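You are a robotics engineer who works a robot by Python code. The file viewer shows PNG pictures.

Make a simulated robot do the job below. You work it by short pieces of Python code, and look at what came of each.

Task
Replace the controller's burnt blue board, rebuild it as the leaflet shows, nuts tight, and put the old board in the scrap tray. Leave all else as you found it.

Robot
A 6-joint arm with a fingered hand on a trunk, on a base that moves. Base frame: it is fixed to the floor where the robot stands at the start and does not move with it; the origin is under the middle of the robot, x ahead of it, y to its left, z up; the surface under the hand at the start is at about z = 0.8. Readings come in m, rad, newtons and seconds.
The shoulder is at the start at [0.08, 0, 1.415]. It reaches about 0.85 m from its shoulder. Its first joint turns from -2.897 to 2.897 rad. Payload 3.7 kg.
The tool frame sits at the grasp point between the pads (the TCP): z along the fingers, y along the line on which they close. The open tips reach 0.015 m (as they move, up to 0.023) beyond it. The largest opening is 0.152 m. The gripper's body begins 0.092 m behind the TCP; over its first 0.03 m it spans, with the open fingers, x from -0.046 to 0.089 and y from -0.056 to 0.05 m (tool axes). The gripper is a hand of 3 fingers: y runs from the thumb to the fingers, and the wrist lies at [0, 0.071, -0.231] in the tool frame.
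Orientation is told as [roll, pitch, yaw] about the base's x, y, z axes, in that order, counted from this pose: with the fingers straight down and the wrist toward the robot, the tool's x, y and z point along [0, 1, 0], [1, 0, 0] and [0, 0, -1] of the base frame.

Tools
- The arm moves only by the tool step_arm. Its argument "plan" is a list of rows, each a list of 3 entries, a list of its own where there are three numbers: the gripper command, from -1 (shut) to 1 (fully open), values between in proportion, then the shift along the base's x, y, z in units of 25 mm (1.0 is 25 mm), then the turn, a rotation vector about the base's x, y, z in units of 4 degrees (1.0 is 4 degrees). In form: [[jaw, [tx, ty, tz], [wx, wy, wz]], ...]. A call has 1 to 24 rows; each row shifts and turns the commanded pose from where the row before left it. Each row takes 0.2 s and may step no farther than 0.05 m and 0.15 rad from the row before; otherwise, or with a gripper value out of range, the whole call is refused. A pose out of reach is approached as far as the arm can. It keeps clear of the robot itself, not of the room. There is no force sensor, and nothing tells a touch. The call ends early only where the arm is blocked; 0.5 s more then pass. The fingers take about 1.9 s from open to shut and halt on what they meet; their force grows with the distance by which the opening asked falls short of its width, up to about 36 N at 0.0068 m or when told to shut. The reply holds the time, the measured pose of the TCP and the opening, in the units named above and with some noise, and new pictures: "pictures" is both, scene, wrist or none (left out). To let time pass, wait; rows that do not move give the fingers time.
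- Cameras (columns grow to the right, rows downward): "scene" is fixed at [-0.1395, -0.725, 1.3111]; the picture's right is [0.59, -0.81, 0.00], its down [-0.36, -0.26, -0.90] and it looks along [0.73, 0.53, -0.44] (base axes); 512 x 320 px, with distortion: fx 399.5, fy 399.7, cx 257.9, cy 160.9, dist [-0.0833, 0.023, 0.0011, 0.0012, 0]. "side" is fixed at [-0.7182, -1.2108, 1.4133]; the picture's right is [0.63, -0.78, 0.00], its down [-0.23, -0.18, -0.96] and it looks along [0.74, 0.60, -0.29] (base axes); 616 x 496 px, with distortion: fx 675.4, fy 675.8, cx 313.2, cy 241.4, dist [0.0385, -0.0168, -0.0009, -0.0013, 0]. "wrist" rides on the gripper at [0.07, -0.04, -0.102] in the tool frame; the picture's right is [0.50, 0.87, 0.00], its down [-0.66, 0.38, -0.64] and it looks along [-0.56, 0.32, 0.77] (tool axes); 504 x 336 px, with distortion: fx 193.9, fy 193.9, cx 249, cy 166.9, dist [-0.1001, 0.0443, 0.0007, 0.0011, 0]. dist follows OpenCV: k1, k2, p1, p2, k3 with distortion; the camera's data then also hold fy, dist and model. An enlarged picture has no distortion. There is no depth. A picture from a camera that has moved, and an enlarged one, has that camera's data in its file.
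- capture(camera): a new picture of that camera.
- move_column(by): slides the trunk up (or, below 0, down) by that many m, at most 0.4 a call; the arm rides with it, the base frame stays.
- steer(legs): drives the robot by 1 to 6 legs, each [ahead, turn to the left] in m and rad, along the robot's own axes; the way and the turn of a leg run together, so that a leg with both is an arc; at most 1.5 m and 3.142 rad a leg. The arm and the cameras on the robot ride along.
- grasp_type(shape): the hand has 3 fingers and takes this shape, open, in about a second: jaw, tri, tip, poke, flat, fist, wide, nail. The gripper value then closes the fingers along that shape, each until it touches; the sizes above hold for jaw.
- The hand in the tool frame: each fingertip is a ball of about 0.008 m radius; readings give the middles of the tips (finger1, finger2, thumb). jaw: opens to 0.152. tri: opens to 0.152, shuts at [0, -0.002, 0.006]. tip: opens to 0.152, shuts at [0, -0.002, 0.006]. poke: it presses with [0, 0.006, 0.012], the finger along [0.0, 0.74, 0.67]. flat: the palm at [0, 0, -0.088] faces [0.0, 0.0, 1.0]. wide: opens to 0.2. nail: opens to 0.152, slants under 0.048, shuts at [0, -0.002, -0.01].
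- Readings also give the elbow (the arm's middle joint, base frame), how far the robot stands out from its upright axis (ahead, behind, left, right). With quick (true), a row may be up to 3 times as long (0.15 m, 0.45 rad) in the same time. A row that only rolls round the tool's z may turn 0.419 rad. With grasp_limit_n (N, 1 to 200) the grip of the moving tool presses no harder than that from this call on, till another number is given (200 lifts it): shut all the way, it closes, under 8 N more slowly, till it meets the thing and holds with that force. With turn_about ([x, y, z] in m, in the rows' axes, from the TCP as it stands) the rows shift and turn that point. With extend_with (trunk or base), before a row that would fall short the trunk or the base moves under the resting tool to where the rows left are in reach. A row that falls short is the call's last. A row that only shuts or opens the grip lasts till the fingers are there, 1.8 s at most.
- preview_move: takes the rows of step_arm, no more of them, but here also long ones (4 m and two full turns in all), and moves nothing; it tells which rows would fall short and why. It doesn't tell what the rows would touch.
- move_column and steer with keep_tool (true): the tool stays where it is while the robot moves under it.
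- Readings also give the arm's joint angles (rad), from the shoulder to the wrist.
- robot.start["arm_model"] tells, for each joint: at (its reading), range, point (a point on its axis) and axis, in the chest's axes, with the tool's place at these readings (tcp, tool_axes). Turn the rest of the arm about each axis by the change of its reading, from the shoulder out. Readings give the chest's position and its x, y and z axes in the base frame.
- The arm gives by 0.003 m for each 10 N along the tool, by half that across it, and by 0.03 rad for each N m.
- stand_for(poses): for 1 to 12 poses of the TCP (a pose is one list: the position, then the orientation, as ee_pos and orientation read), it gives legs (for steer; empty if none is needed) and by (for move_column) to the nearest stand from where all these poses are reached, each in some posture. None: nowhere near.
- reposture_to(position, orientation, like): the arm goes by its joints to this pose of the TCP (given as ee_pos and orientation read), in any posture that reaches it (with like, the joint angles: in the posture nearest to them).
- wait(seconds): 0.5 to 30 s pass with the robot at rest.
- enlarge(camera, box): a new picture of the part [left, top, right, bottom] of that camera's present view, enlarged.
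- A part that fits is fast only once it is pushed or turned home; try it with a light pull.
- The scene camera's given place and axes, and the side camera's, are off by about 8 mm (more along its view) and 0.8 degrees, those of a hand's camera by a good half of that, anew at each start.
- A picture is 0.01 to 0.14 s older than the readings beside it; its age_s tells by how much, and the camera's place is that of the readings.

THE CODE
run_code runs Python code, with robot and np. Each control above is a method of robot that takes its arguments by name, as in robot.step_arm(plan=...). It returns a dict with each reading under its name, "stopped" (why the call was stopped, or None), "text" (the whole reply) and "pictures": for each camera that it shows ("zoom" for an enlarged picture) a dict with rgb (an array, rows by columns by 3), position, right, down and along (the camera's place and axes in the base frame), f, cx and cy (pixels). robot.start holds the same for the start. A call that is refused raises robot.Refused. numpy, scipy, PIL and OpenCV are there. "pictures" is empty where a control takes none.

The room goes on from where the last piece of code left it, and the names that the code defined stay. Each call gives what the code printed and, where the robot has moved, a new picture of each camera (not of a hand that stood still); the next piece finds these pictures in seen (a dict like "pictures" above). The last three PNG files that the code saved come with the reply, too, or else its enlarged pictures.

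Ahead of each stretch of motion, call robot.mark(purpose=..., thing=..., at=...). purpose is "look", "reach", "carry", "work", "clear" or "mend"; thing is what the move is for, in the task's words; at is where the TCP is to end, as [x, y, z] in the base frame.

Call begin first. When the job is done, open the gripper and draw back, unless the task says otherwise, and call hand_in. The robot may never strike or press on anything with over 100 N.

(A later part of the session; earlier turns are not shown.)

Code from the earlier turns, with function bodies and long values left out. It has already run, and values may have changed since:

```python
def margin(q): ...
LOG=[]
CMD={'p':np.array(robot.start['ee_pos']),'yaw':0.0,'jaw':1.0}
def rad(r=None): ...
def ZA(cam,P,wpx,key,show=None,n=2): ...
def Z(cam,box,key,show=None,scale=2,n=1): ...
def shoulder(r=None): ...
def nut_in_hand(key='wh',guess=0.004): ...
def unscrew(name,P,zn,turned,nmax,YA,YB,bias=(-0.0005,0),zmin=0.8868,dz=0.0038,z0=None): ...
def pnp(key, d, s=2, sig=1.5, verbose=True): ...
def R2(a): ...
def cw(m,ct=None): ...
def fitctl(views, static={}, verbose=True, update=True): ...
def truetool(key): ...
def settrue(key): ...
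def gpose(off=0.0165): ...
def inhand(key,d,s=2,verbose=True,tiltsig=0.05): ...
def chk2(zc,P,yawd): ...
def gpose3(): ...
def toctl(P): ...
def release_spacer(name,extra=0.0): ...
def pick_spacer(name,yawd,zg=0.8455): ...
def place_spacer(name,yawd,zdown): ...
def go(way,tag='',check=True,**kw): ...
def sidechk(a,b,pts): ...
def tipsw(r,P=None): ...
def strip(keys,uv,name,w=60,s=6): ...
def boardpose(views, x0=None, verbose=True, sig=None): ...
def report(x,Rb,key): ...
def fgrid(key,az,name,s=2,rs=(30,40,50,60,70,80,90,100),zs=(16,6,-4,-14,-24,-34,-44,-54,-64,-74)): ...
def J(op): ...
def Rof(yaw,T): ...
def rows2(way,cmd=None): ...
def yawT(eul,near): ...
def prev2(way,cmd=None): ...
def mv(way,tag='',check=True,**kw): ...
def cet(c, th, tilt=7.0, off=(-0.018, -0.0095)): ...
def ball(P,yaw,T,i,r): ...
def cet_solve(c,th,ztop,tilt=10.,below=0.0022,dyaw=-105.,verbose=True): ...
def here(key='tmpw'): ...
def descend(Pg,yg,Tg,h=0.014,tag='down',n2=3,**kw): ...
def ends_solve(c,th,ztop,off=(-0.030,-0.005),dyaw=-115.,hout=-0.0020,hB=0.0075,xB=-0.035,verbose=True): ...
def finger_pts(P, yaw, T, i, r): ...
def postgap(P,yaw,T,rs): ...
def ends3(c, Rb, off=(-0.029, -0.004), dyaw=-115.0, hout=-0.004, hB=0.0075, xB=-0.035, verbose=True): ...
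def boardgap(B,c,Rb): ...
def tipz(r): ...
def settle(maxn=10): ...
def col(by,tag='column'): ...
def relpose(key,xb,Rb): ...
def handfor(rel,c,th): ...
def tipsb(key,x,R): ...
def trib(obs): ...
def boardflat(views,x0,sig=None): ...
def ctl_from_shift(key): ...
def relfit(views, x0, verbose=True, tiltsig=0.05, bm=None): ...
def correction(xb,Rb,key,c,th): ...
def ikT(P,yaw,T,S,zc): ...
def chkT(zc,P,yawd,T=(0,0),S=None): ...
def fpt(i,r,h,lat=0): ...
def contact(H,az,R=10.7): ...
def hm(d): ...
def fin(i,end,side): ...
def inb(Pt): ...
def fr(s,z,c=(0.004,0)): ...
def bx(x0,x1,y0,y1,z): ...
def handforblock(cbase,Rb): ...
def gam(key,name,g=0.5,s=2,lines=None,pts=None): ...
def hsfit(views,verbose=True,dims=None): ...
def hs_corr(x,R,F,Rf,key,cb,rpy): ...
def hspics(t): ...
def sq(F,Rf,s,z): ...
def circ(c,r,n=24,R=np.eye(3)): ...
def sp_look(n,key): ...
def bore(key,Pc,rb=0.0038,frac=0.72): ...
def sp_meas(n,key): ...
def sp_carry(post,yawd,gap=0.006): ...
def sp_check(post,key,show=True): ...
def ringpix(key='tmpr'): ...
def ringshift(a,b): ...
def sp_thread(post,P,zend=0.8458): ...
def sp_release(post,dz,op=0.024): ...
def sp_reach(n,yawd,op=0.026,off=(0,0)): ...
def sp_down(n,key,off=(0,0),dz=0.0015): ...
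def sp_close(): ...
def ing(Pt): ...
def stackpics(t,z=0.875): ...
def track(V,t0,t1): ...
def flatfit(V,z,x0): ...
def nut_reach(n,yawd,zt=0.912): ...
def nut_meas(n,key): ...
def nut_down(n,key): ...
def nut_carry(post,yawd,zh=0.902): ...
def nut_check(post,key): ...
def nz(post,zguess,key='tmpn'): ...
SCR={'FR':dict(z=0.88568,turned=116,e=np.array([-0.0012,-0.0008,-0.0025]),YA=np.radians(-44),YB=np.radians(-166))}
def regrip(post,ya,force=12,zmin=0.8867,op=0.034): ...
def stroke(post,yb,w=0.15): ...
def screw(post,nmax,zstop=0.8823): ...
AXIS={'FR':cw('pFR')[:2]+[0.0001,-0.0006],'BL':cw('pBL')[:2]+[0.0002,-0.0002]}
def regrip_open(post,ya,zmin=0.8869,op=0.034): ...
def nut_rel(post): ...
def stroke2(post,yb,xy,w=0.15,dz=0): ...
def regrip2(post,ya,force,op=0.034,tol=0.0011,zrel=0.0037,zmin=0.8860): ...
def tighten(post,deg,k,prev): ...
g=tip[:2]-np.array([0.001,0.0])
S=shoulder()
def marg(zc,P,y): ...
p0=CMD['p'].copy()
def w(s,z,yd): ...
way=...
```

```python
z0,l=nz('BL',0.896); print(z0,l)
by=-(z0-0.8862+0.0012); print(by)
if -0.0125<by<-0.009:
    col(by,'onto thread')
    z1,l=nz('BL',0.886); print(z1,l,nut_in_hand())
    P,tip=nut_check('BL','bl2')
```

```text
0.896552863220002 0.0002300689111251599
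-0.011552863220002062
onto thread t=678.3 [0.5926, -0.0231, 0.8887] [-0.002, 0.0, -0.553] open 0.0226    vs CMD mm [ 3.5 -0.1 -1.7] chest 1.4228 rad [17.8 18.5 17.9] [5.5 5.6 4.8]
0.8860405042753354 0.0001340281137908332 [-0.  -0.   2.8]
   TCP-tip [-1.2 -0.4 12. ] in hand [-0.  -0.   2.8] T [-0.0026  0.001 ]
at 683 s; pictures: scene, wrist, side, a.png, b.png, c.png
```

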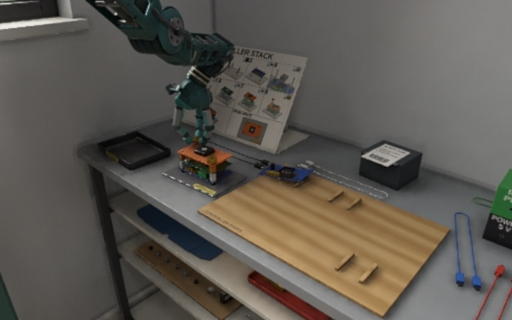

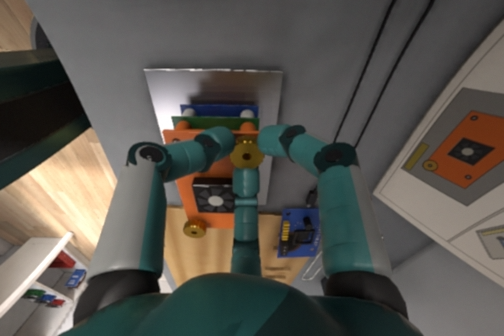

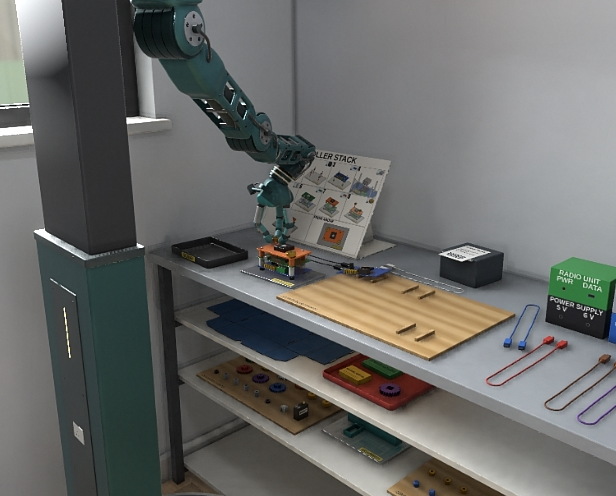

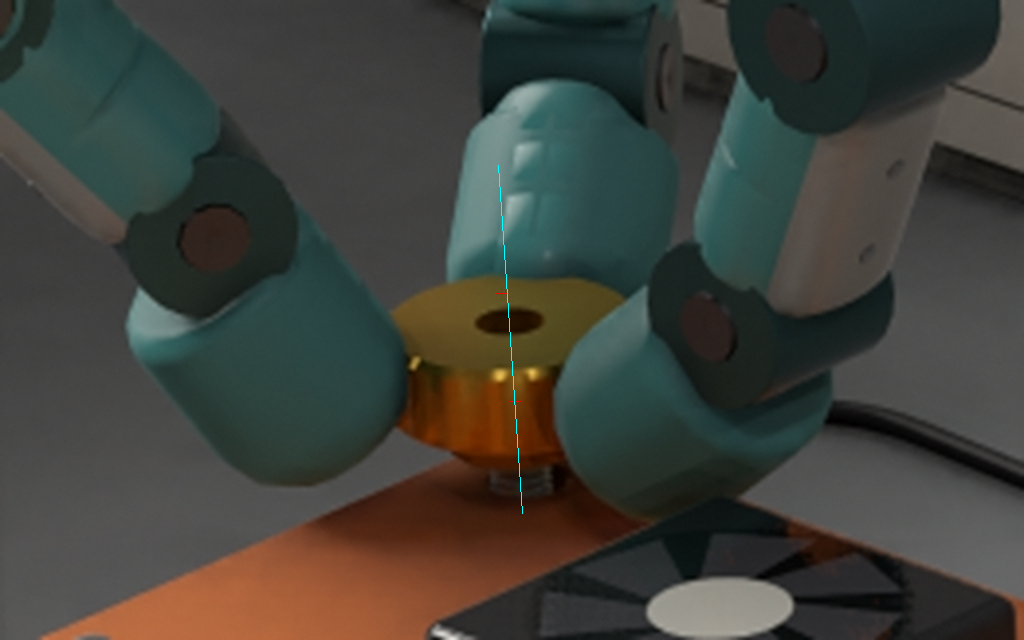

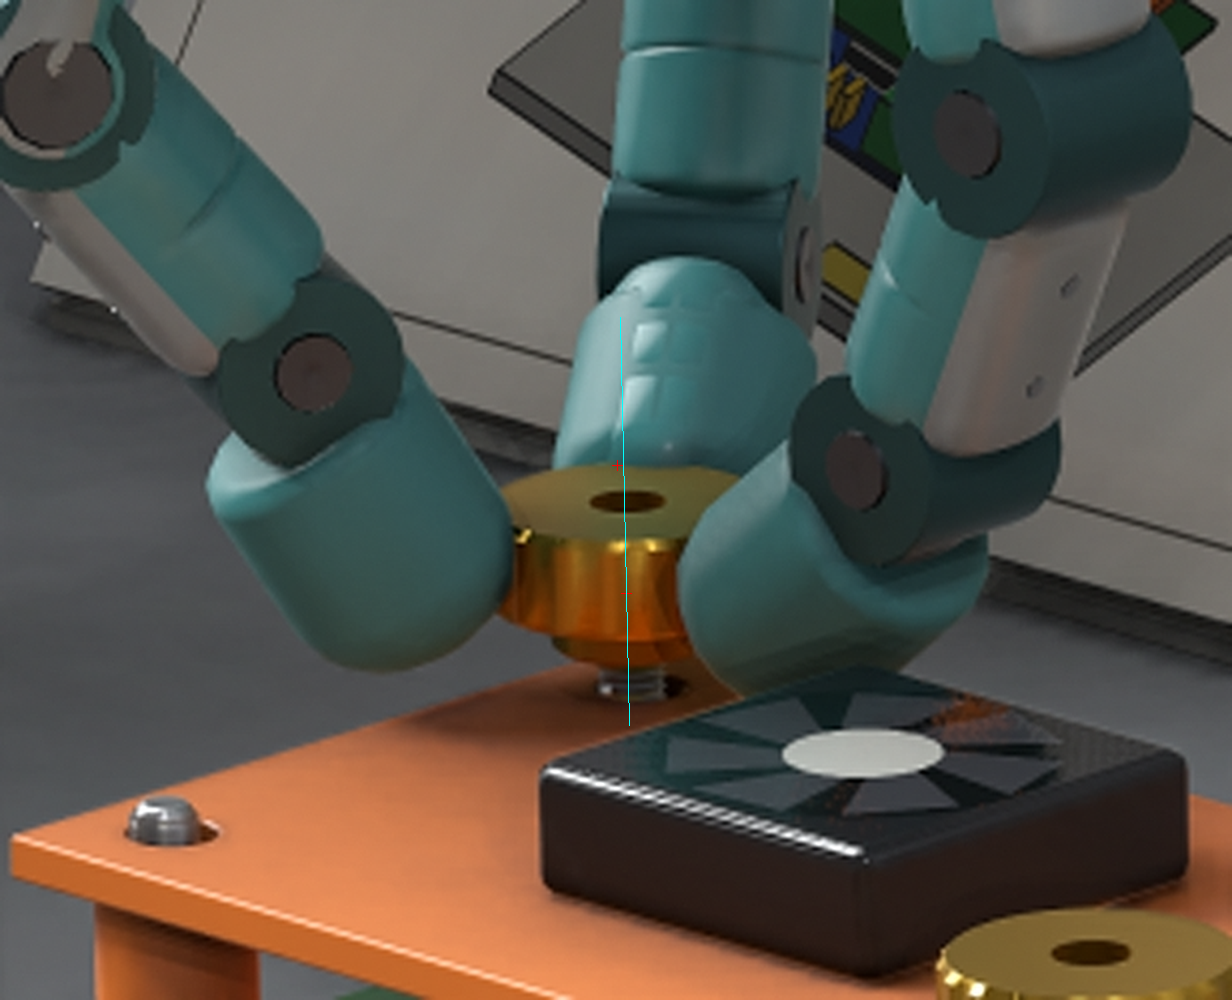

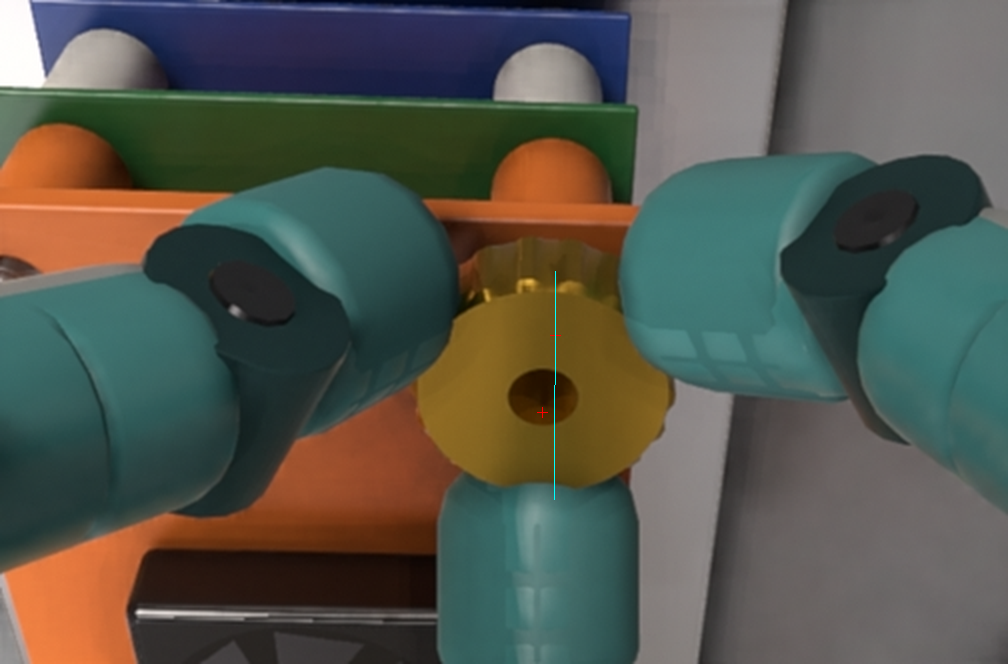

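```python
for i,(t,r) in enumerate(LOG[:120]):
    p=r['ee_pos']
    if abs(p[0]-0.595)<0.015 and abs(p[1]+0.025)<0.015 and p[2]<0.9: print(i,t,r['clock'],p,r['orientation'],r['chest position'][2])
print(CMD)
```

```text
44 down 149.7 [0.6005, -0.0233, 0.8855] [-0.002, -0.005, -2.549] 1.4092
45 grip 151.3 [0.6007, -0.0232, 0.885] [-0.002, -0.005, -2.547] 1.4092
46 stroke 155.2 [0.6, -0.0218, 0.8879] [-0.001, 0.006, -0.364] 1.4091
47 regrip 159.3 [0.6006, -0.0227, 0.8875] [0.002, 0.0, -2.549] 1.4085
48 stroke 162.8 [0.5991, -0.0224, 0.8881] [0.006, 0.005, -0.366] 1.4085
49 regrip 167.3 [0.5988, -0.0213, 0.8872] [0.001, -0.002, -2.546] 1.4086
50 stroke 171.0 [0.5997, -0.0231, 0.8879] [-0.001, 0.004, -0.367] 1.4084
51 regrip 175.3 [0.5986, -0.0219, 0.8879] [0.004, 0.002, -2.545] 1.4094
52 stroke 178.8 [0.5985, -0.022, 0.8881] [0.002, 0.003, -0.364] 1.4086
53 regrip 182.9 [0.5991, -0.0223, 0.8867] [0.004, 0.002, -2.552] 1.4087
54 stroke 186.4 [0.6001, -0.0225, 0.8875] [0.003, 0.004, -0.365] 1.4088
55 regrip 190.6 [0.5989, -0.0223, 0.8855] [0.0, 0.002, -2.547] 1.4087
56 stroke 194.2 [0.5988, -0.0226, 0.8879] [0.003, 0.005, -0.37] 1.4087
57 regrip 198.4 [0.5986, -0.0212, 0.8874] [0.006, 0.003, -2.549] 1.4087
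58 stroke 202.1 [0.5996, -0.0232, 0.8878] [0.005, 0.004, -0.367] 1.4079
59 regrip 206.2 [0.5986, -0.0228, 0.8896] [0.001, 0.003, -2.547] 1.4083
60 stroke 209.6 [0.5981, -0.0228, 0.89] [0.007, 0.001, -0.369] 1.4084
61 regrip 213.7 [0.5999, -0.0226, 0.8884] [0.001, 0.004, -2.549] 1.4083
62 stroke 217.2 [0.5989, -0.0221, 0.8886] [0.002, -0.001, -0.368] 1.4088
63 regrip 221.2 [0.6001, -0.0237, 0.8897] [0.003, -0.001, -2.552] 1.409
64 stroke 224.7 [0.5991, -0.0224, 0.8891] [0.0, 0.008, -0.368] 1.4091
65 regrip 228.7 [0.6003, -0.0233, 0.8887] [-0.002, 0.003, -2.544] 1.4083
66 stroke 232.3 [0.5992, -0.0217, 0.8902] [0.008, 0.003, -0.365] 1.4086
67 regrip 236.7 [0.6003, -0.0226, 0.8906] [0.003, 0.0, -2.549] 1.4098
68 stroke 240.2 [0.6009, -0.0217, 0.8895] [0.0, 0.005, -0.364] 1.408
69 pull 241.2 [0.6005, -0.0219, 0.8906] [-0.002, 0.005, -0.369] 1.408
70 regrip 245.6 [0.6002, -0.0219, 0.8875] [-0.001, 0.001, -2.548] 1.4078
71 stroke 247.6 [0.6003, -0.0235, 0.8925] [0.003, -0.003, -1.485] 1.4078
116 above 338.7 [0.5933, -0.0225, 0.8727] [0.002, -0.002, -2.547] 1.2841
117 down 339.7 [0.5933, -0.0243, 0.846] [0.002, -0.002, -2.547] 1.2841
118 close 341.4 [0.5931, -0.0242, 0.8462] [0.002, -0.002, -2.547] 1.2841
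{'p': array([ 0.5891, -0.023 ,  0.8904]), 'yaw': np.float64(-0.5585053606381855), 'jaw': -1, 'tilt': array([0., 0.]), 'T': array([0., 0.])}
at 683 s; pictures: none, as the robot has not moved
```

```python
robot.mark(purpose='work',thing='screw the back left nut down',at=[*AXIS['BL'],0.886])
SCR['BL']=dict(z=0.88604,turned=0,cmd=CMD['p'].copy(),YA=np.radians(-24),YB=np.radians(-148))
stroke2('BL',SCR['BL']['YB'],CMD['p'][:2]+[0.0007,0],w=0.13,dz=-0.0003)
Z('side',[235,222,338,305],'ctl_b1',n=3); ctl_from_shift('ctl_b1')
ZA('side',np.r_[AXIS['BL'],0.880],44,'sb1',show='b.png',n=2); ZA('wrist',np.r_[AXIS['BL'],0.884],90,'wb1',show='a.png',n=2)
```

```text
stroke t=686.8 [0.5934, -0.0234, 0.8888] [-0.003, 0.007, -2.576] open 0.0235    vs CMD mm [ 3.6 -0.4 -1.3] yaw 0.007 T [ 0.006 -0.004] rad [17.8 18.6 17.9] [5.5 5.1 4.8]
  == turned 116 nut top 885.72 drop 0.32 (exp 0.32) lat 0.12 [-0.  -0.1  4.7]
shift mm [0.78 0.84] deg -0.07 res [ 0.17 -0.05  0.13  0.01 -0.3   0.12]
at 688 s; pictures: scene, wrist, side, b.png, a.png
```

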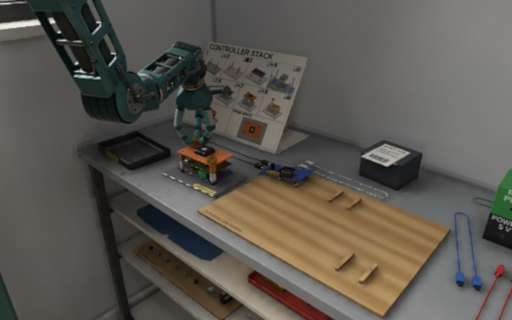

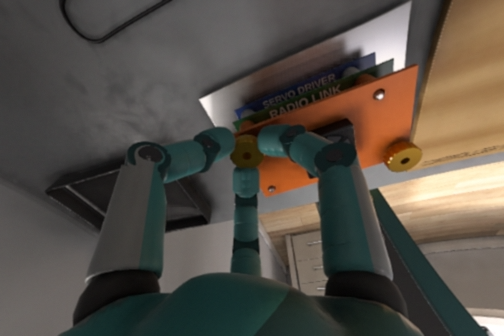

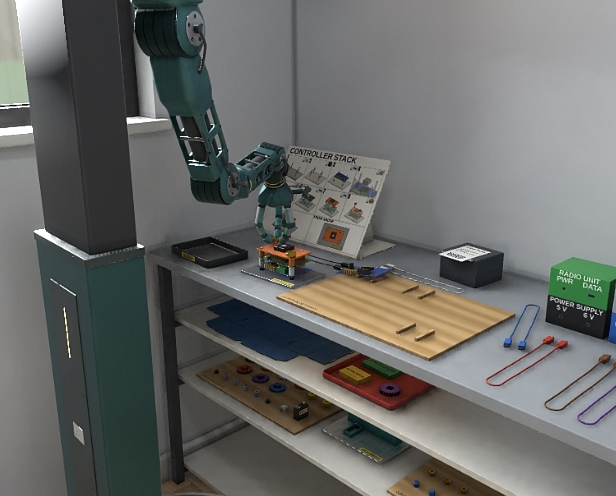

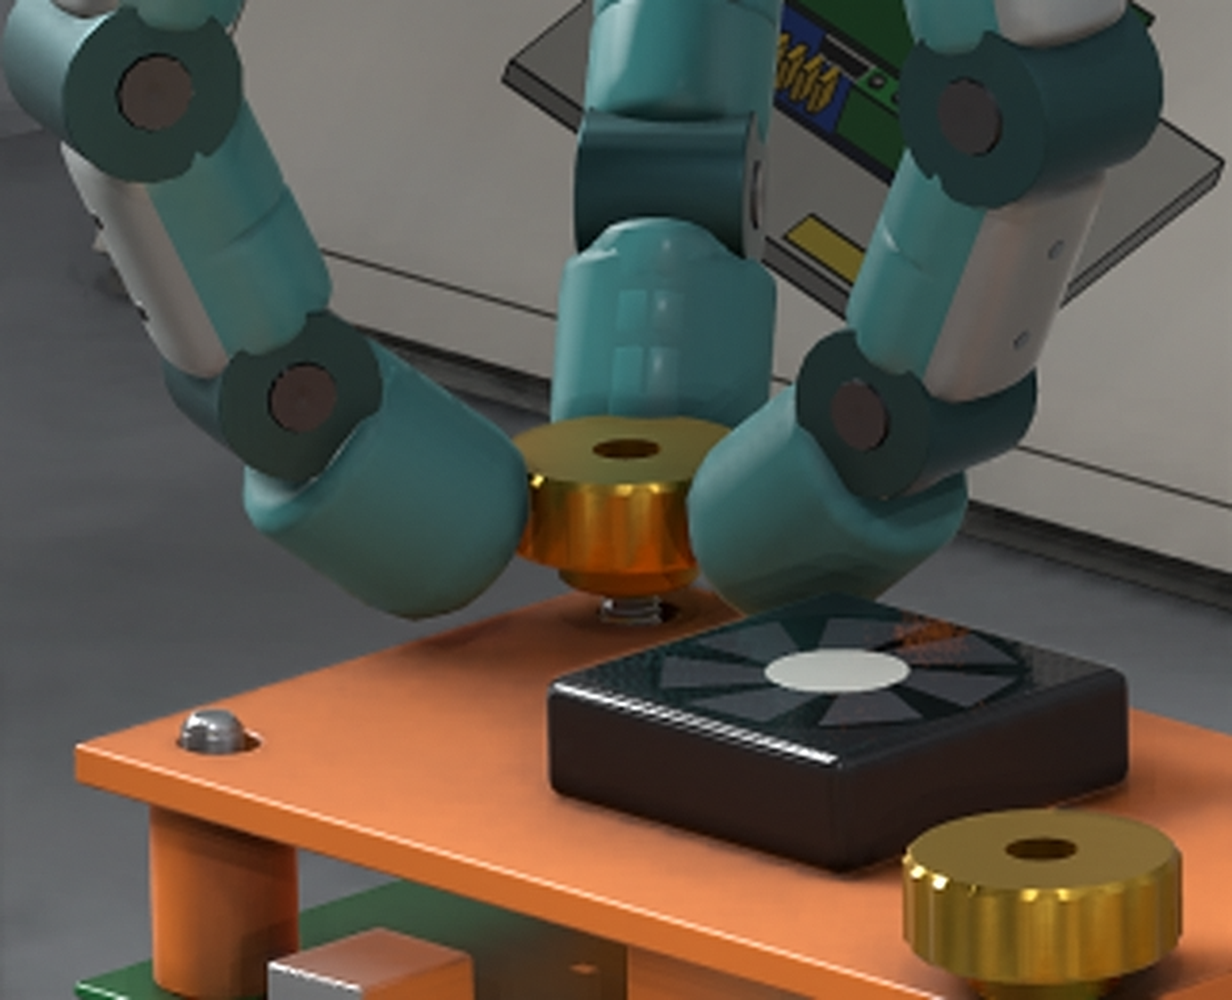

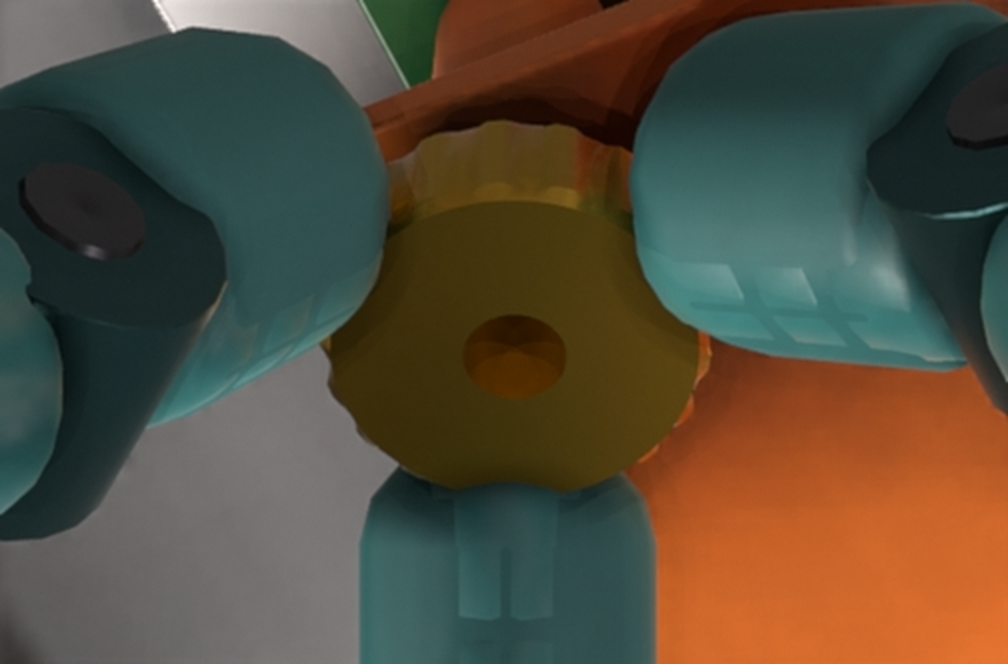

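```python
s=SCR['BL']; s['cmd']=np.array([0.5891,-0.023,0.8898])
ih=regrip2('BL',s['YA'],14)
rr=rad()[0]
if rr.max()-rr.min()<4.5 and ih[2]<5.8 and rr.mean()>16.2:
    stroke2('BL',s['YB'],CMD['p'][:2]+[0.0003,0],w=0.15,dz=-0.0003)
Z('side',[235,222,338,305],'ctl_b1',n=3); ctl_from_shift('ctl_b1'); print(s['cmd'])
```

```text
back t=691.3 [0.5908, -0.0233, 0.888] [0.0, 0.003, -0.414] open 0.035    vs CMD mm [ 1.7 -0.3 -1.8] yaw 0.005 T [0.001 0.003] rad [25.2 24.8 25.7] [5.8 6.  5.1]
     TCP-nut (wrist) [-1.1 -0.   2.3] in hand [0.6 1.  2.2]
centre+close t=692.7 [0.5932, -0.0225, 0.8883] [-0.001, 0.002, -0.416] open 0.0235    vs CMD mm [ 3.1  0.5 -2.7] yaw 0.003 T [-0.     0.002] rad [17.5 17.4 17.7] [5.7 5.1 4.5]
     in hand [-0.5 -1.   4.2]
stroke t=697.8 [0.5929, -0.0221, 0.8884] [-0.007, 0.003, -2.578] open 0.023    vs CMD mm [ 2.5  0.9 -2.3] yaw 0.005 T [0.008 0.001] rad [18.4 17.4 17.7] [6.  5.1 4.5]
  == turned 240 nut top 885.27 drop 0.45 (exp 0.34) lat 0.05 [-0.2 -0.4  5.6]
shift mm [0.75 0.86] deg -0.07 res [ 0.16 -0.07  0.15 -0.01 -0.32  0.16]
[ 0.5901 -0.023   0.891 ]
at 700 s; pictures: scene, wrist, side, 2220_zoom.png, 2221_zoom.png, 2222_zoom.png
```

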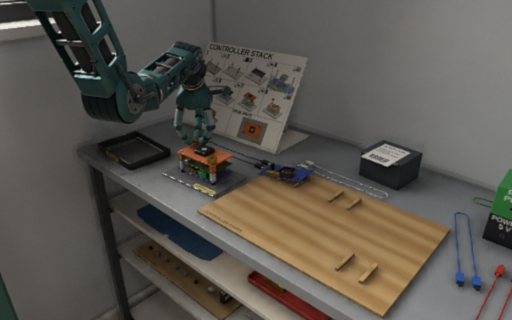

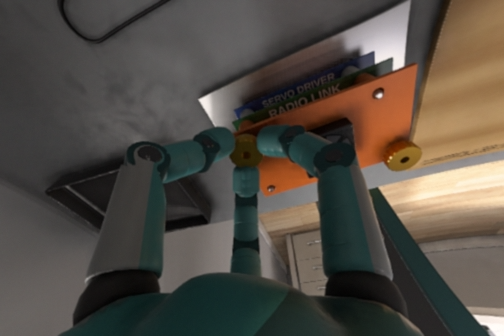

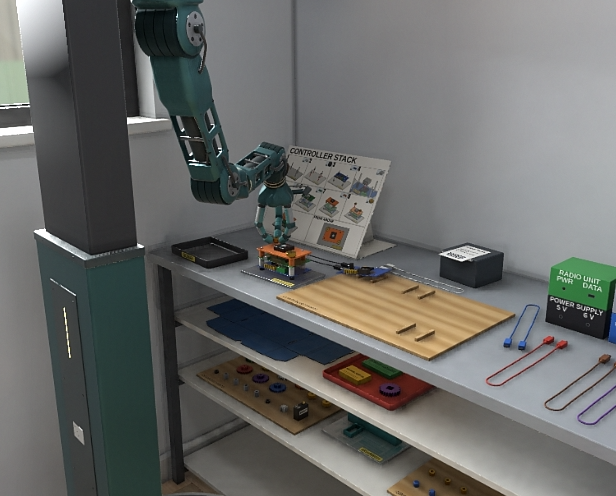

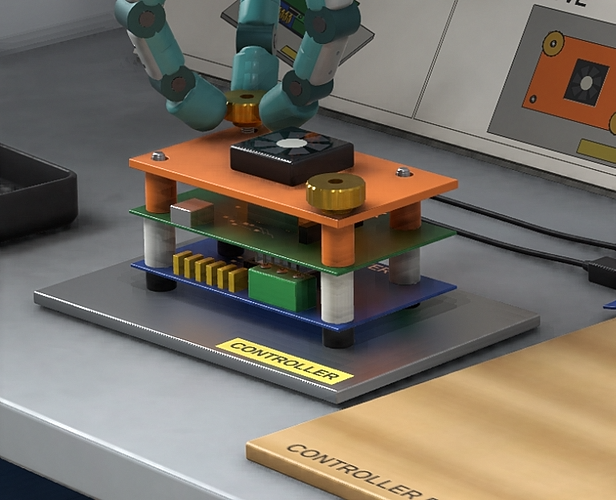

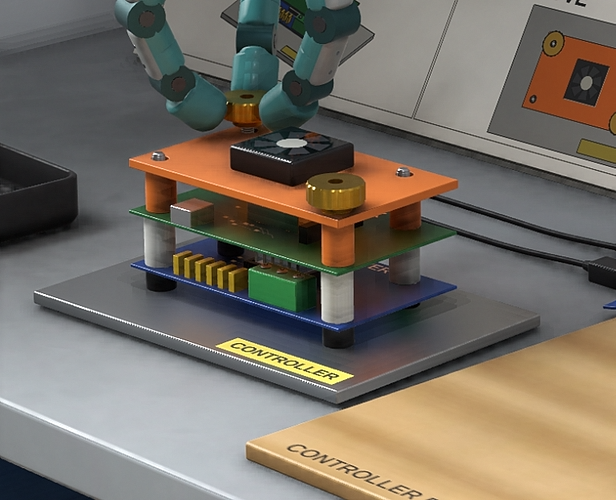

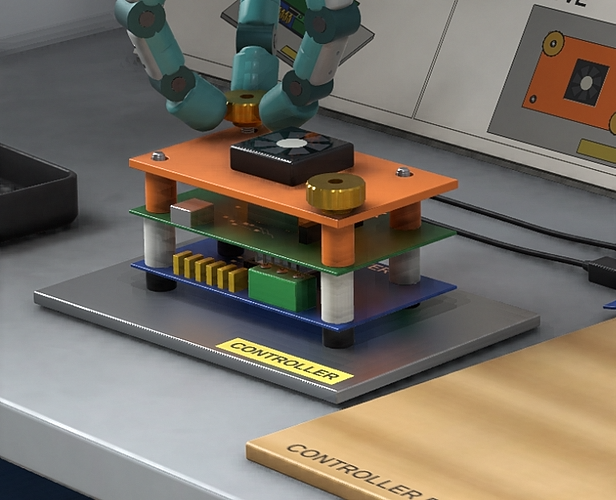

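```python
def cycle(n,force=14):
    s=SCR['BL']
    for i in range(n):
        s['cmd']=s['cmd']-[0,0,0.0003] if s['z']+0.0032>0.886 else s['cmd']
        ih=regrip2('BL',s['YA'],force,zrel=0.0032,tol=0.0013)
        rr=rad()[0]
        if not(rr.max()-rr.min()<4.5 and ih[2]<5.9 and rr.mean()>16.2): print('GRIP ODD'); return
        d,e=stroke2('BL',s['YB'],CMD['p'][:2]+[0.0002,-0.0002],w=0.15,dz=-0.0005 if s['z']>0.883 else -0.0002)
        if d<0.5*e: print('SHORT DROP'); return
        if s['z']<0.8821: print('near seat'); return
s['cmd']=np.array([0.5901,-0.0232,0.8905])
cycle(3)
Z('side',[235,222,338,305],'ctl_b1',n=3,show='a.png'); ctl_from_shift('ctl_b1'); print(s['cmd'])
```

```text
back t=702.6 [0.5936, -0.0223, 0.8885] [0.002, 0.002, -0.416] open 0.0337    vs CMD mm [ 3.5  0.9 -1.7] yaw 0.003 T [0.003 0.001] rad [26.  24.6 24.9] [5.6 5.7 6.6]
     TCP-nut (wrist) [0.2 1.2 4.5] in hand [-0.1 -0.3  2.9]
centre+close t=703.8 [0.5931, -0.0229, 0.8879] [0.0, 0.002, -0.418] open 0.0204    vs CMD mm [ 3.2  1.3 -1.2] yaw 0.001 T [0.001 0.002] rad [17.2 17.6 18.5] [5.4 6.2 5.8]
     in hand [-0.4 -0.7  2.2]
stroke t=707.8 [0.5934, -0.0241, 0.8868] [-0.002, 0.003, -2.576] open 0.0214    vs CMD mm [ 3.3  0.3 -1.8] yaw 0.007 T [ 0.003 -0.001] rad [17.2 17.6 18.5] [5.4 6.2 5.8]
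  == turned 364 nut top 884.92 drop 0.35 (exp 0.34) lat 0.04 [-0.4 -0.7  3.8]
back t=714.8 [0.5926, -0.0245, 0.8865] [0.004, 0.001, -0.415] open 0.0327    vs CMD mm [ 2.7 -0.3 -2.3] yaw 0.004 T [ 0.004 -0.001] rad [25.  24.6 25.2] [6.3 6.1 5.4]
     TCP-nut (wrist) [ 0.4 -0.3  2.5] in hand [-0.2 -0.4  2.9]
close t=716.2 [0.5917, -0.0242, 0.8868] [0.002, 0.001, -0.417] open 0.0207    vs CMD mm [ 1.8  0.  -2. ] yaw 0.002 T [0.002 0.   ] rad [18.4 17.1 16.5] [6.8 6.2 6.1]
     in hand [-0.1 -0.2  2.5]
stroke t=722.3 [0.593, -0.0231, 0.8875] [-0.001, 0.003, -2.582] open 0.0201    vs CMD mm [ 2.9  1.3 -0.8] yaw 0.001 T [ 0.002 -0.002] rad [18.4 17.1 18. ] [6.8 6.2 6. ]
  == turned 488 nut top 884.61 drop 0.31 (exp 0.34) lat 0.05 [-0.1 -0.3  4.9]
back t=726.2 [0.5926, -0.0238, 0.8886] [0.001, 0.0, -0.417] open 0.0322    vs CMD mm [ 2.9  0.3 -0.3] yaw 0.002 T [ 0.001 -0.   ] rad [23.5 25.9 25.4] [6.1 6.6 7.2]
     TCP-nut (wrist) [-0.6 -0.2  4.1] in hand [0.3 0.5 4.3]
close t=727.3 [0.5918, -0.0231, 0.8877] [0.001, 0.0, -0.417] open 0.0203    vs CMD mm [ 2.1  1.  -1.2] yaw 0.002 T [ 0.001 -0.   ] rad [18.3 18.4 16.8] [5.8 6.6 5.7]
     in hand [0.2 0.4 3.7]
stroke t=732.2 [0.5938, -0.0237, 0.8886] [0.001, 0.007, -2.584] open 0.0196    vs CMD mm [3.9 0.6 0.2] yaw -0.001 T [ 0.003 -0.006] rad [18.3 18.5 16.8] [5.8 4.8 5.7]
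  == turned 612 nut top 884.28 drop 0.33 (exp 0.34) lat 0.04 [0.  0.1 5. ]
shift mm [0.76 0.84] deg -0.06 res [ 0.18 -0.05  0.14  0.01 -0.32  0.12]
[ 0.59   -0.024   0.8884]
at 732 s; pictures: scene, wrist, side, a.png
```

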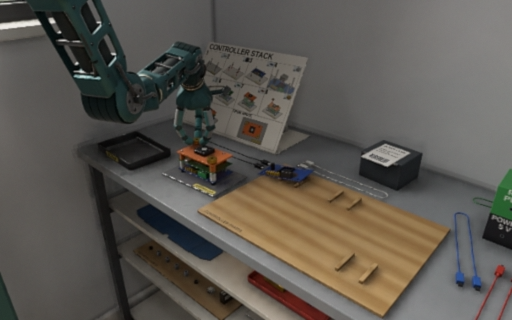

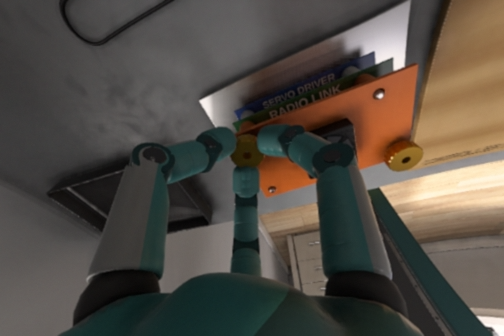

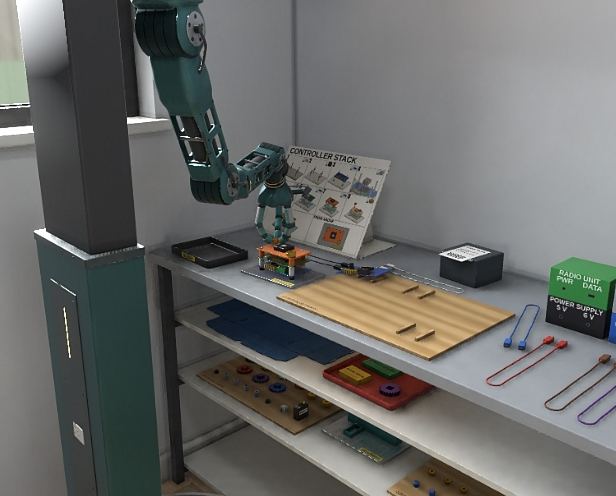

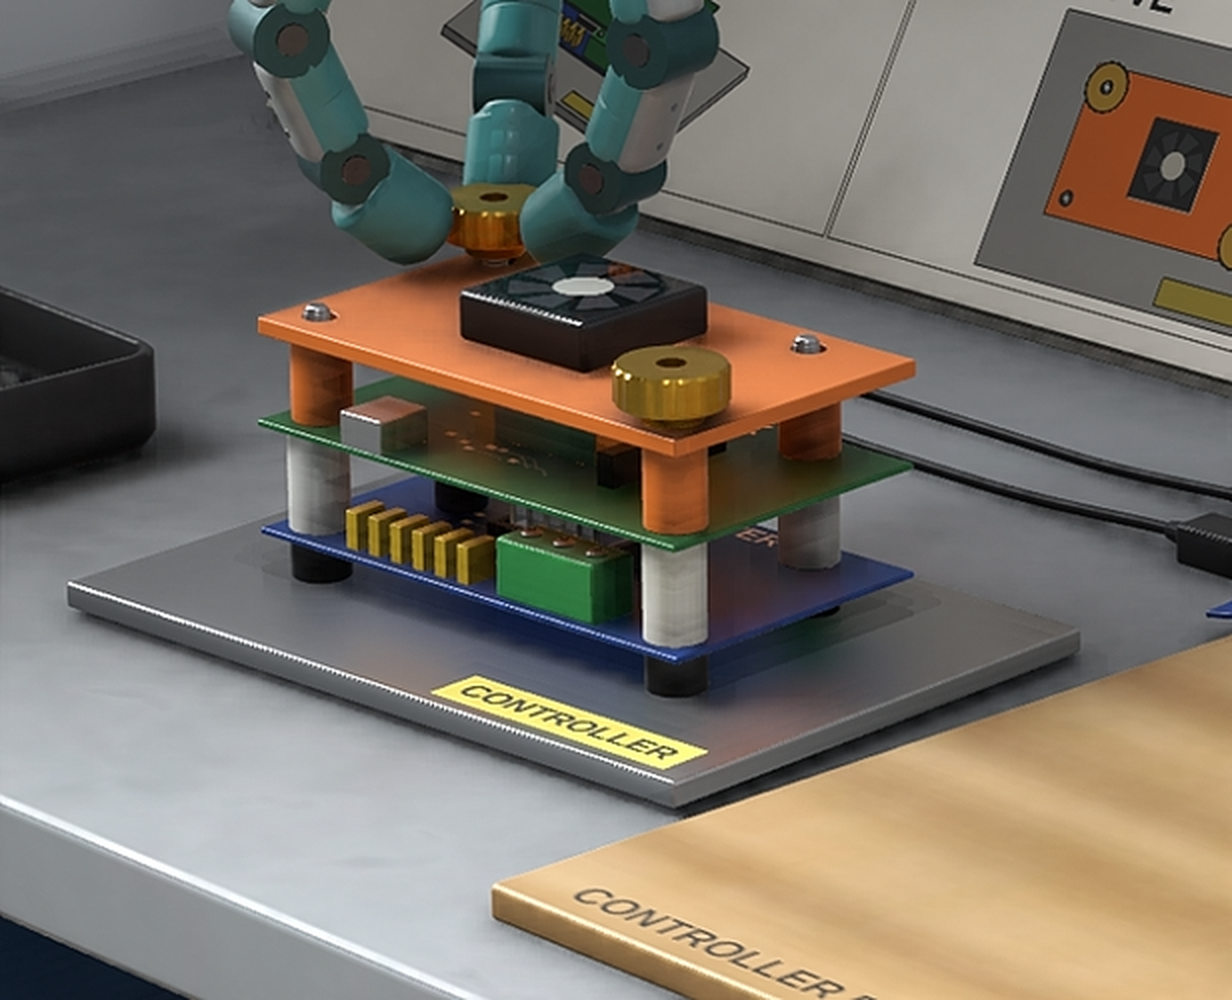

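```python
cycle(4)
Z('side',[235,222,338,305],'ctl_b1',n=3,show='a.png'); ctl_from_shift('ctl_b1'); print(s['cmd'])
```

```text
back t=735.3 [0.5922, -0.0226, 0.8881] [0.004, 0.003, -0.418] open 0.0352    vs CMD mm [ 2.2  1.4 -0. ] yaw 0.001 T [0.005 0.001] rad [26.  24.8 26.2] [5.3 6.  6.2]
     TCP-nut (wrist) [-0.9  0.3  3.5] in hand [0.5 0.8 3. ]
close t=736.4 [0.5926, -0.0231, 0.888] [0.004, 0.002, -0.42] open 0.0208    vs CMD mm [ 2.6  0.9 -0.1] yaw -0.001 T [0.004 0.   ] rad [19.7 18.9 16.6] [6.  6.1 5.8]
     in hand [0.3 0.6 3.5]
stroke t=741.7 [0.5935, -0.0223, 0.8875] [-0.001, 0.002, -2.589] open 0.0211    vs CMD mm [ 3.3  1.9 -0.1] yaw -0.006 T [ 0.002 -0.001] rad [18.6 17.5 16.6] [5.2 6.  5.8]
  == turned 736 nut top 883.93 drop 0.34 (exp 0.34) lat 0.05 [0.2 0.3 5.6]
back t=747.2 [0.5915, -0.024, 0.888] [0.004, 0.002, -0.416] open 0.035    vs CMD mm [1.  0.1 0.3] yaw 0.003 T [0.004 0.   ] rad [25.2 25.6 25.3] [6.1 6.6 6.1]
     TCP-nut (wrist) [-0.8 -0.6  4.7] in hand [0.4 0.8 5.4]
centre+close t=748.4 [0.5937, -0.0248, 0.8879] [0.001, 0.002, -0.421] open 0.02    vs CMD mm [ 2.5 -1.2  1.5] yaw -0.002 T [0.002 0.001] rad [17.9 18.9 17.5] [5.7 6.  5.9]
     in hand [-0.4 -0.7  2.7]
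stroke t=752.2 [0.5939, -0.0238, 0.8861] [-0.003, 0.004, -2.586] open 0.02    vs CMD mm [ 2.5 -0.   0.2] yaw -0.003 T [ 0.005 -0.002] rad [17.9 18.9 16.6] [5.7 6.  5.6]
  == turned 860 nut top 883.59 drop 0.34 (exp 0.34) lat 0.04 [-0.2 -0.3  3.8]
back t=756.9 [0.5939, -0.0223, 0.8867] [-0.002, 0.001, -0.422] open 0.0351    vs CMD mm [2.7 1.3 0.6] yaw -0.003 T [-0.001  0.002] rad [25.5 25.5 24.5] [5.5 5.8 5.7]
     TCP-nut (wrist) [0.1 1.1 3.2] in hand [-0.1 -0.2  1.9]
close t=758.1 [0.5926, -0.0228, 0.8864] [-0.002, 0.003, -0.424] open 0.0219    vs CMD mm [1.4 0.8 0.3] yaw -0.005 T [-0.001  0.004] rad [18.5 20.  17.4] [5.6 6.1 4.8]
     in hand [-0.  -0.   2.2]
stroke t=763.1 [0.5936, -0.0234, 0.8868] [-0.002, 0.004, -2.59] open 0.0214    vs CMD mm [2.2 0.4 1.2] yaw -0.007 T [ 0.004 -0.002] rad [17.9 17.7 17.4] [5.1 6.1 4.8]
  == turned 984 nut top 883.35 drop 0.24 (exp 0.34) lat 0.08 [0.1 0.1 4.1]
back t=770.0 [0.5924, -0.0213, 0.8867] [0.002, 0.004, -0.416] open 0.035    vs CMD mm [1.3 2.8 0.9] yaw 0.003 T [0.003 0.003] rad [26.1 25.8 24.4] [6.1 6.7 5.6]
     TCP-nut (wrist) [0.1 0.3 3.6] in hand [-0.1 -0.1  3.3]
close t=771.1 [0.5928, -0.0212, 0.8867] [0.001, 0.001, -0.42] open 0.022    vs CMD mm [1.7 2.9 0.9] yaw -0.001 T [0.001 0.001] rad [18.2 21.1 18.3] [6.  6.  5.3]
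     in hand [-0.1 -0.2  3.1]
stroke t=776.7 [0.5926, -0.0233, 0.8862] [0.001, 0.007, -2.592] open 0.021    vs CMD mm [1.3 1.  0.9] yaw -0.009 T [ 0.003 -0.006] rad [19.2 17.8 17.5] [5.  5.2 6. ]
  == turned 1108 nut top 883.02 drop 0.33 (exp 0.34) lat 0.06 [-0.  -0.   4.8]
shift mm [0.71 0.88] deg -0.04 res [ 0.17 -0.06  0.14 -0.01 -0.31  0.14]
[ 0.5911 -0.0242  0.8855]
at 782 s; pictures: scene, wrist, side, a.png
```

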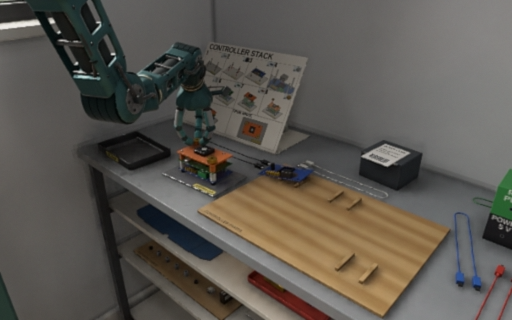

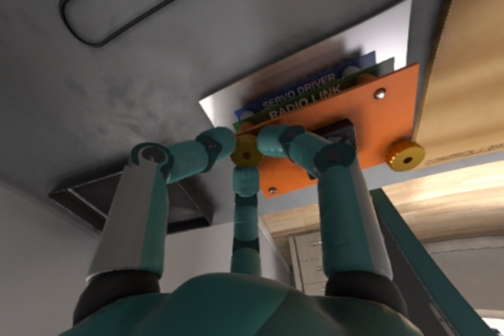

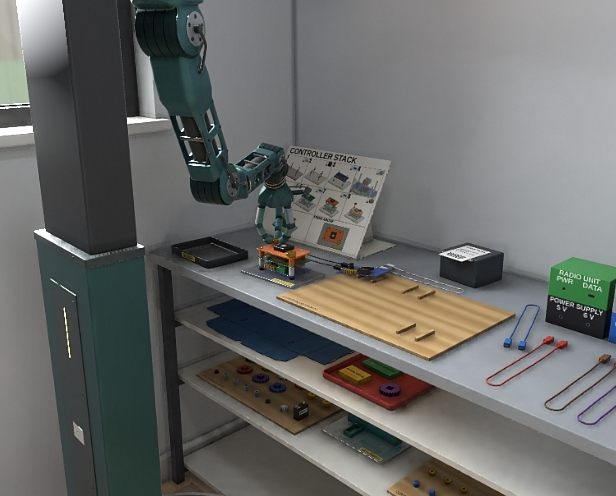

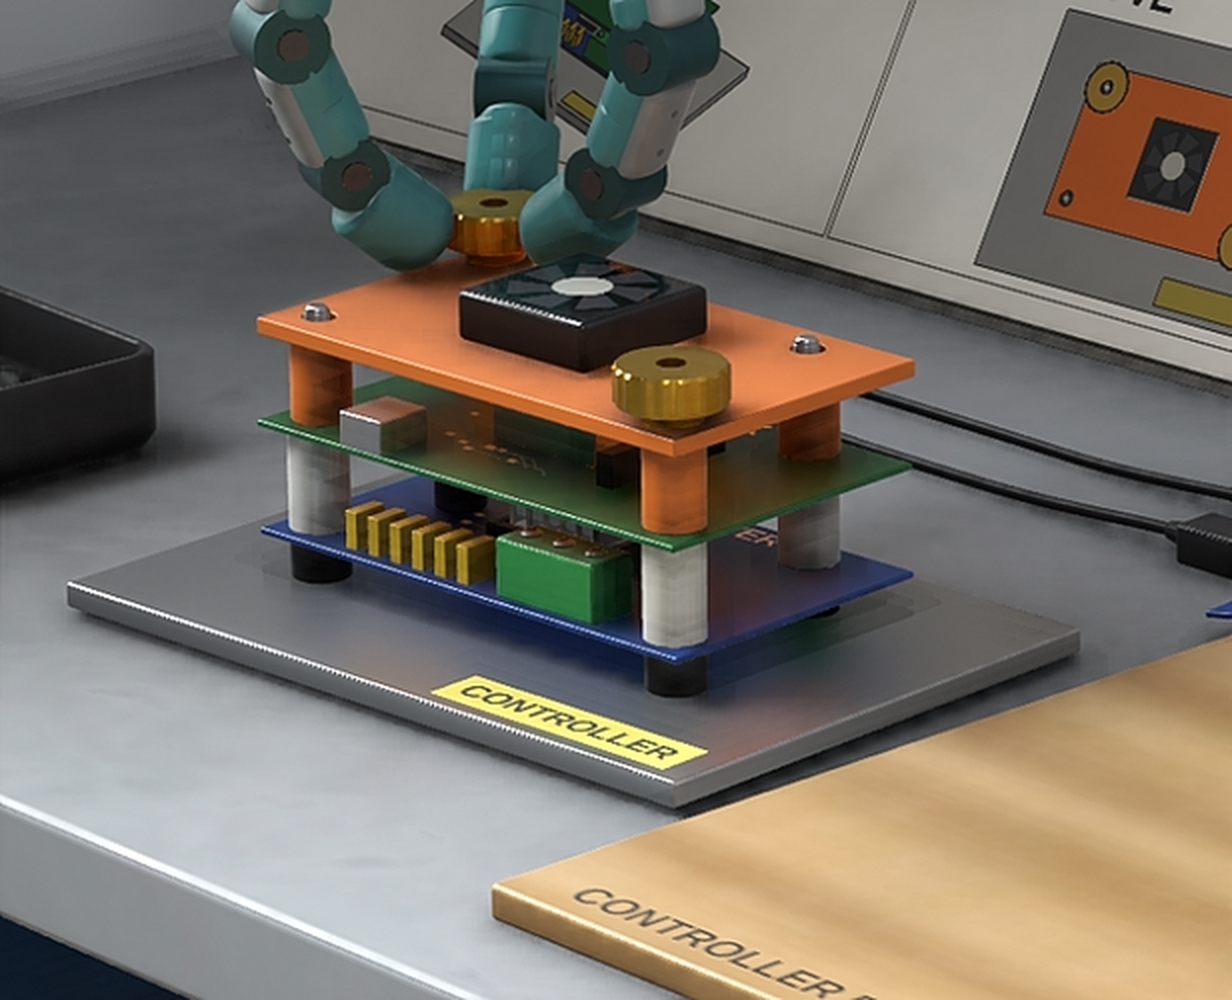

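```python
cycle(3,force=16)
Z('side',[235,222,338,305],'ctl_b1',n=3,show='a.png'); ctl_from_shift('ctl_b1'); print(s['cmd'])
```

```text
back t=789.2 [0.5923, -0.0222, 0.8876] [0.001, -0.001, -0.417] open 0.034    vs CMD mm [1.2 2.  2.4] yaw 0.002 T [ 0.001 -0.001] rad [25.6 24.6 24.3] [5.6 5.8 5.5]
     TCP-nut (wrist) [-0.4  0.2  4.4] in hand [0.2 0.3 4.1]
centre+close t=790.4 [0.5937, -0.0229, 0.8855] [0.001, 0.0, -0.42] open 0.0206    vs CMD mm [2.3 1.5 1.3] yaw -0.001 T [ 0.001 -0.   ] rad [17.4 20.3 18.6] [5.9 6.5 5.8]
     in hand [-0.3 -0.6  2.8]
stroke t=795.8 [0.5935, -0.0228, 0.8854] [0.0, 0.002, -2.59] open 0.0211    vs CMD mm [1.9 1.8 1.7] yaw -0.007 T [ 0.001 -0.002] rad [18.  18.7 17.7] [4.6 6.8 5.8]
  == turned 1232 nut top 882.60 drop 0.42 (exp 0.34) lat -0.01 [-0.1 -0.2  3.9]
back t=798.8 [0.5915, -0.0235, 0.8874] [-0.002, 0.003, -0.421] open 0.0344    vs CMD mm [0.1 0.9 3.2] yaw -0.002 T [-0.001  0.004] rad [25.7 25.9 25. ] [6.2 7.2 6.3]
     TCP-nut (wrist) [0.2 0.3 4.9] in hand [-0.1 -0.2  4.5]
centre+close t=800.0 [0.592, -0.0231, 0.8844] [-0.005, 0.002, -0.426] open 0.0218    vs CMD mm [0.7 1.6 1.4] yaw -0.007 T [-0.004  0.004] rad [17.7 18.1 15.8] [5.3 4.7 6.3]
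     in hand [-0.  -0.1  2.8]
stroke t=803.6 [0.5937, -0.0234, 0.8852] [-0.003, 0.006, -2.59] open 0.0217    vs CMD mm [2.2 1.5 2.4] yaw -0.007 T [ 0.006 -0.004] rad [17.7 18.1 15.8] [5.3 4.7 6.3]
  == turned 1356 nut top 882.25 drop 0.35 (exp 0.34) lat -0.01 [0.1 0.1 4. ]
back t=806.6 [0.5928, -0.022, 0.886] [0.001, 0.001, -0.423] open 0.0352    vs CMD mm [1.5 2.7 3. ] yaw -0.004 T [0.001 0.001] rad [25.3 24.6 24.9] [6.2 5.7 6.3]
     TCP-nut (wrist) [ 0.2 -0.2  3.3] in hand [-0.1 -0.1  3.6]
close t=808.0 [0.5924, -0.0226, 0.8855] [0.001, 0.001, -0.426] open 0.0211    vs CMD mm [1.1 2.1 2.5] yaw -0.007 T [0.001 0.   ] rad [17.5 18.3 17.1] [7.1 4.7 5.9]
     in hand [0.2 0.4 2.9]
stroke t=811.6 [0.5936, -0.0231, 0.8836] [-0.003, 0.003, -2.587] open 0.0219    vs CMD mm [2.1 1.8 0.8] yaw -0.004 T [ 0.004 -0.001] rad [17.5 18.3 17.4] [7.1 4.7 4.9]
  == turned 1480 nut top 881.92 drop 0.34 (exp 0.34) lat -0.03 [0.3 0.5 3.8]
near seat
shift mm [0.69 0.88] deg -0.04 res [ 0.17 -0.06  0.14 -0.01 -0.32  0.15]
[ 0.5912 -0.0246  0.8832]
at 812 s; pictures: scene, wrist, side, a.png
```

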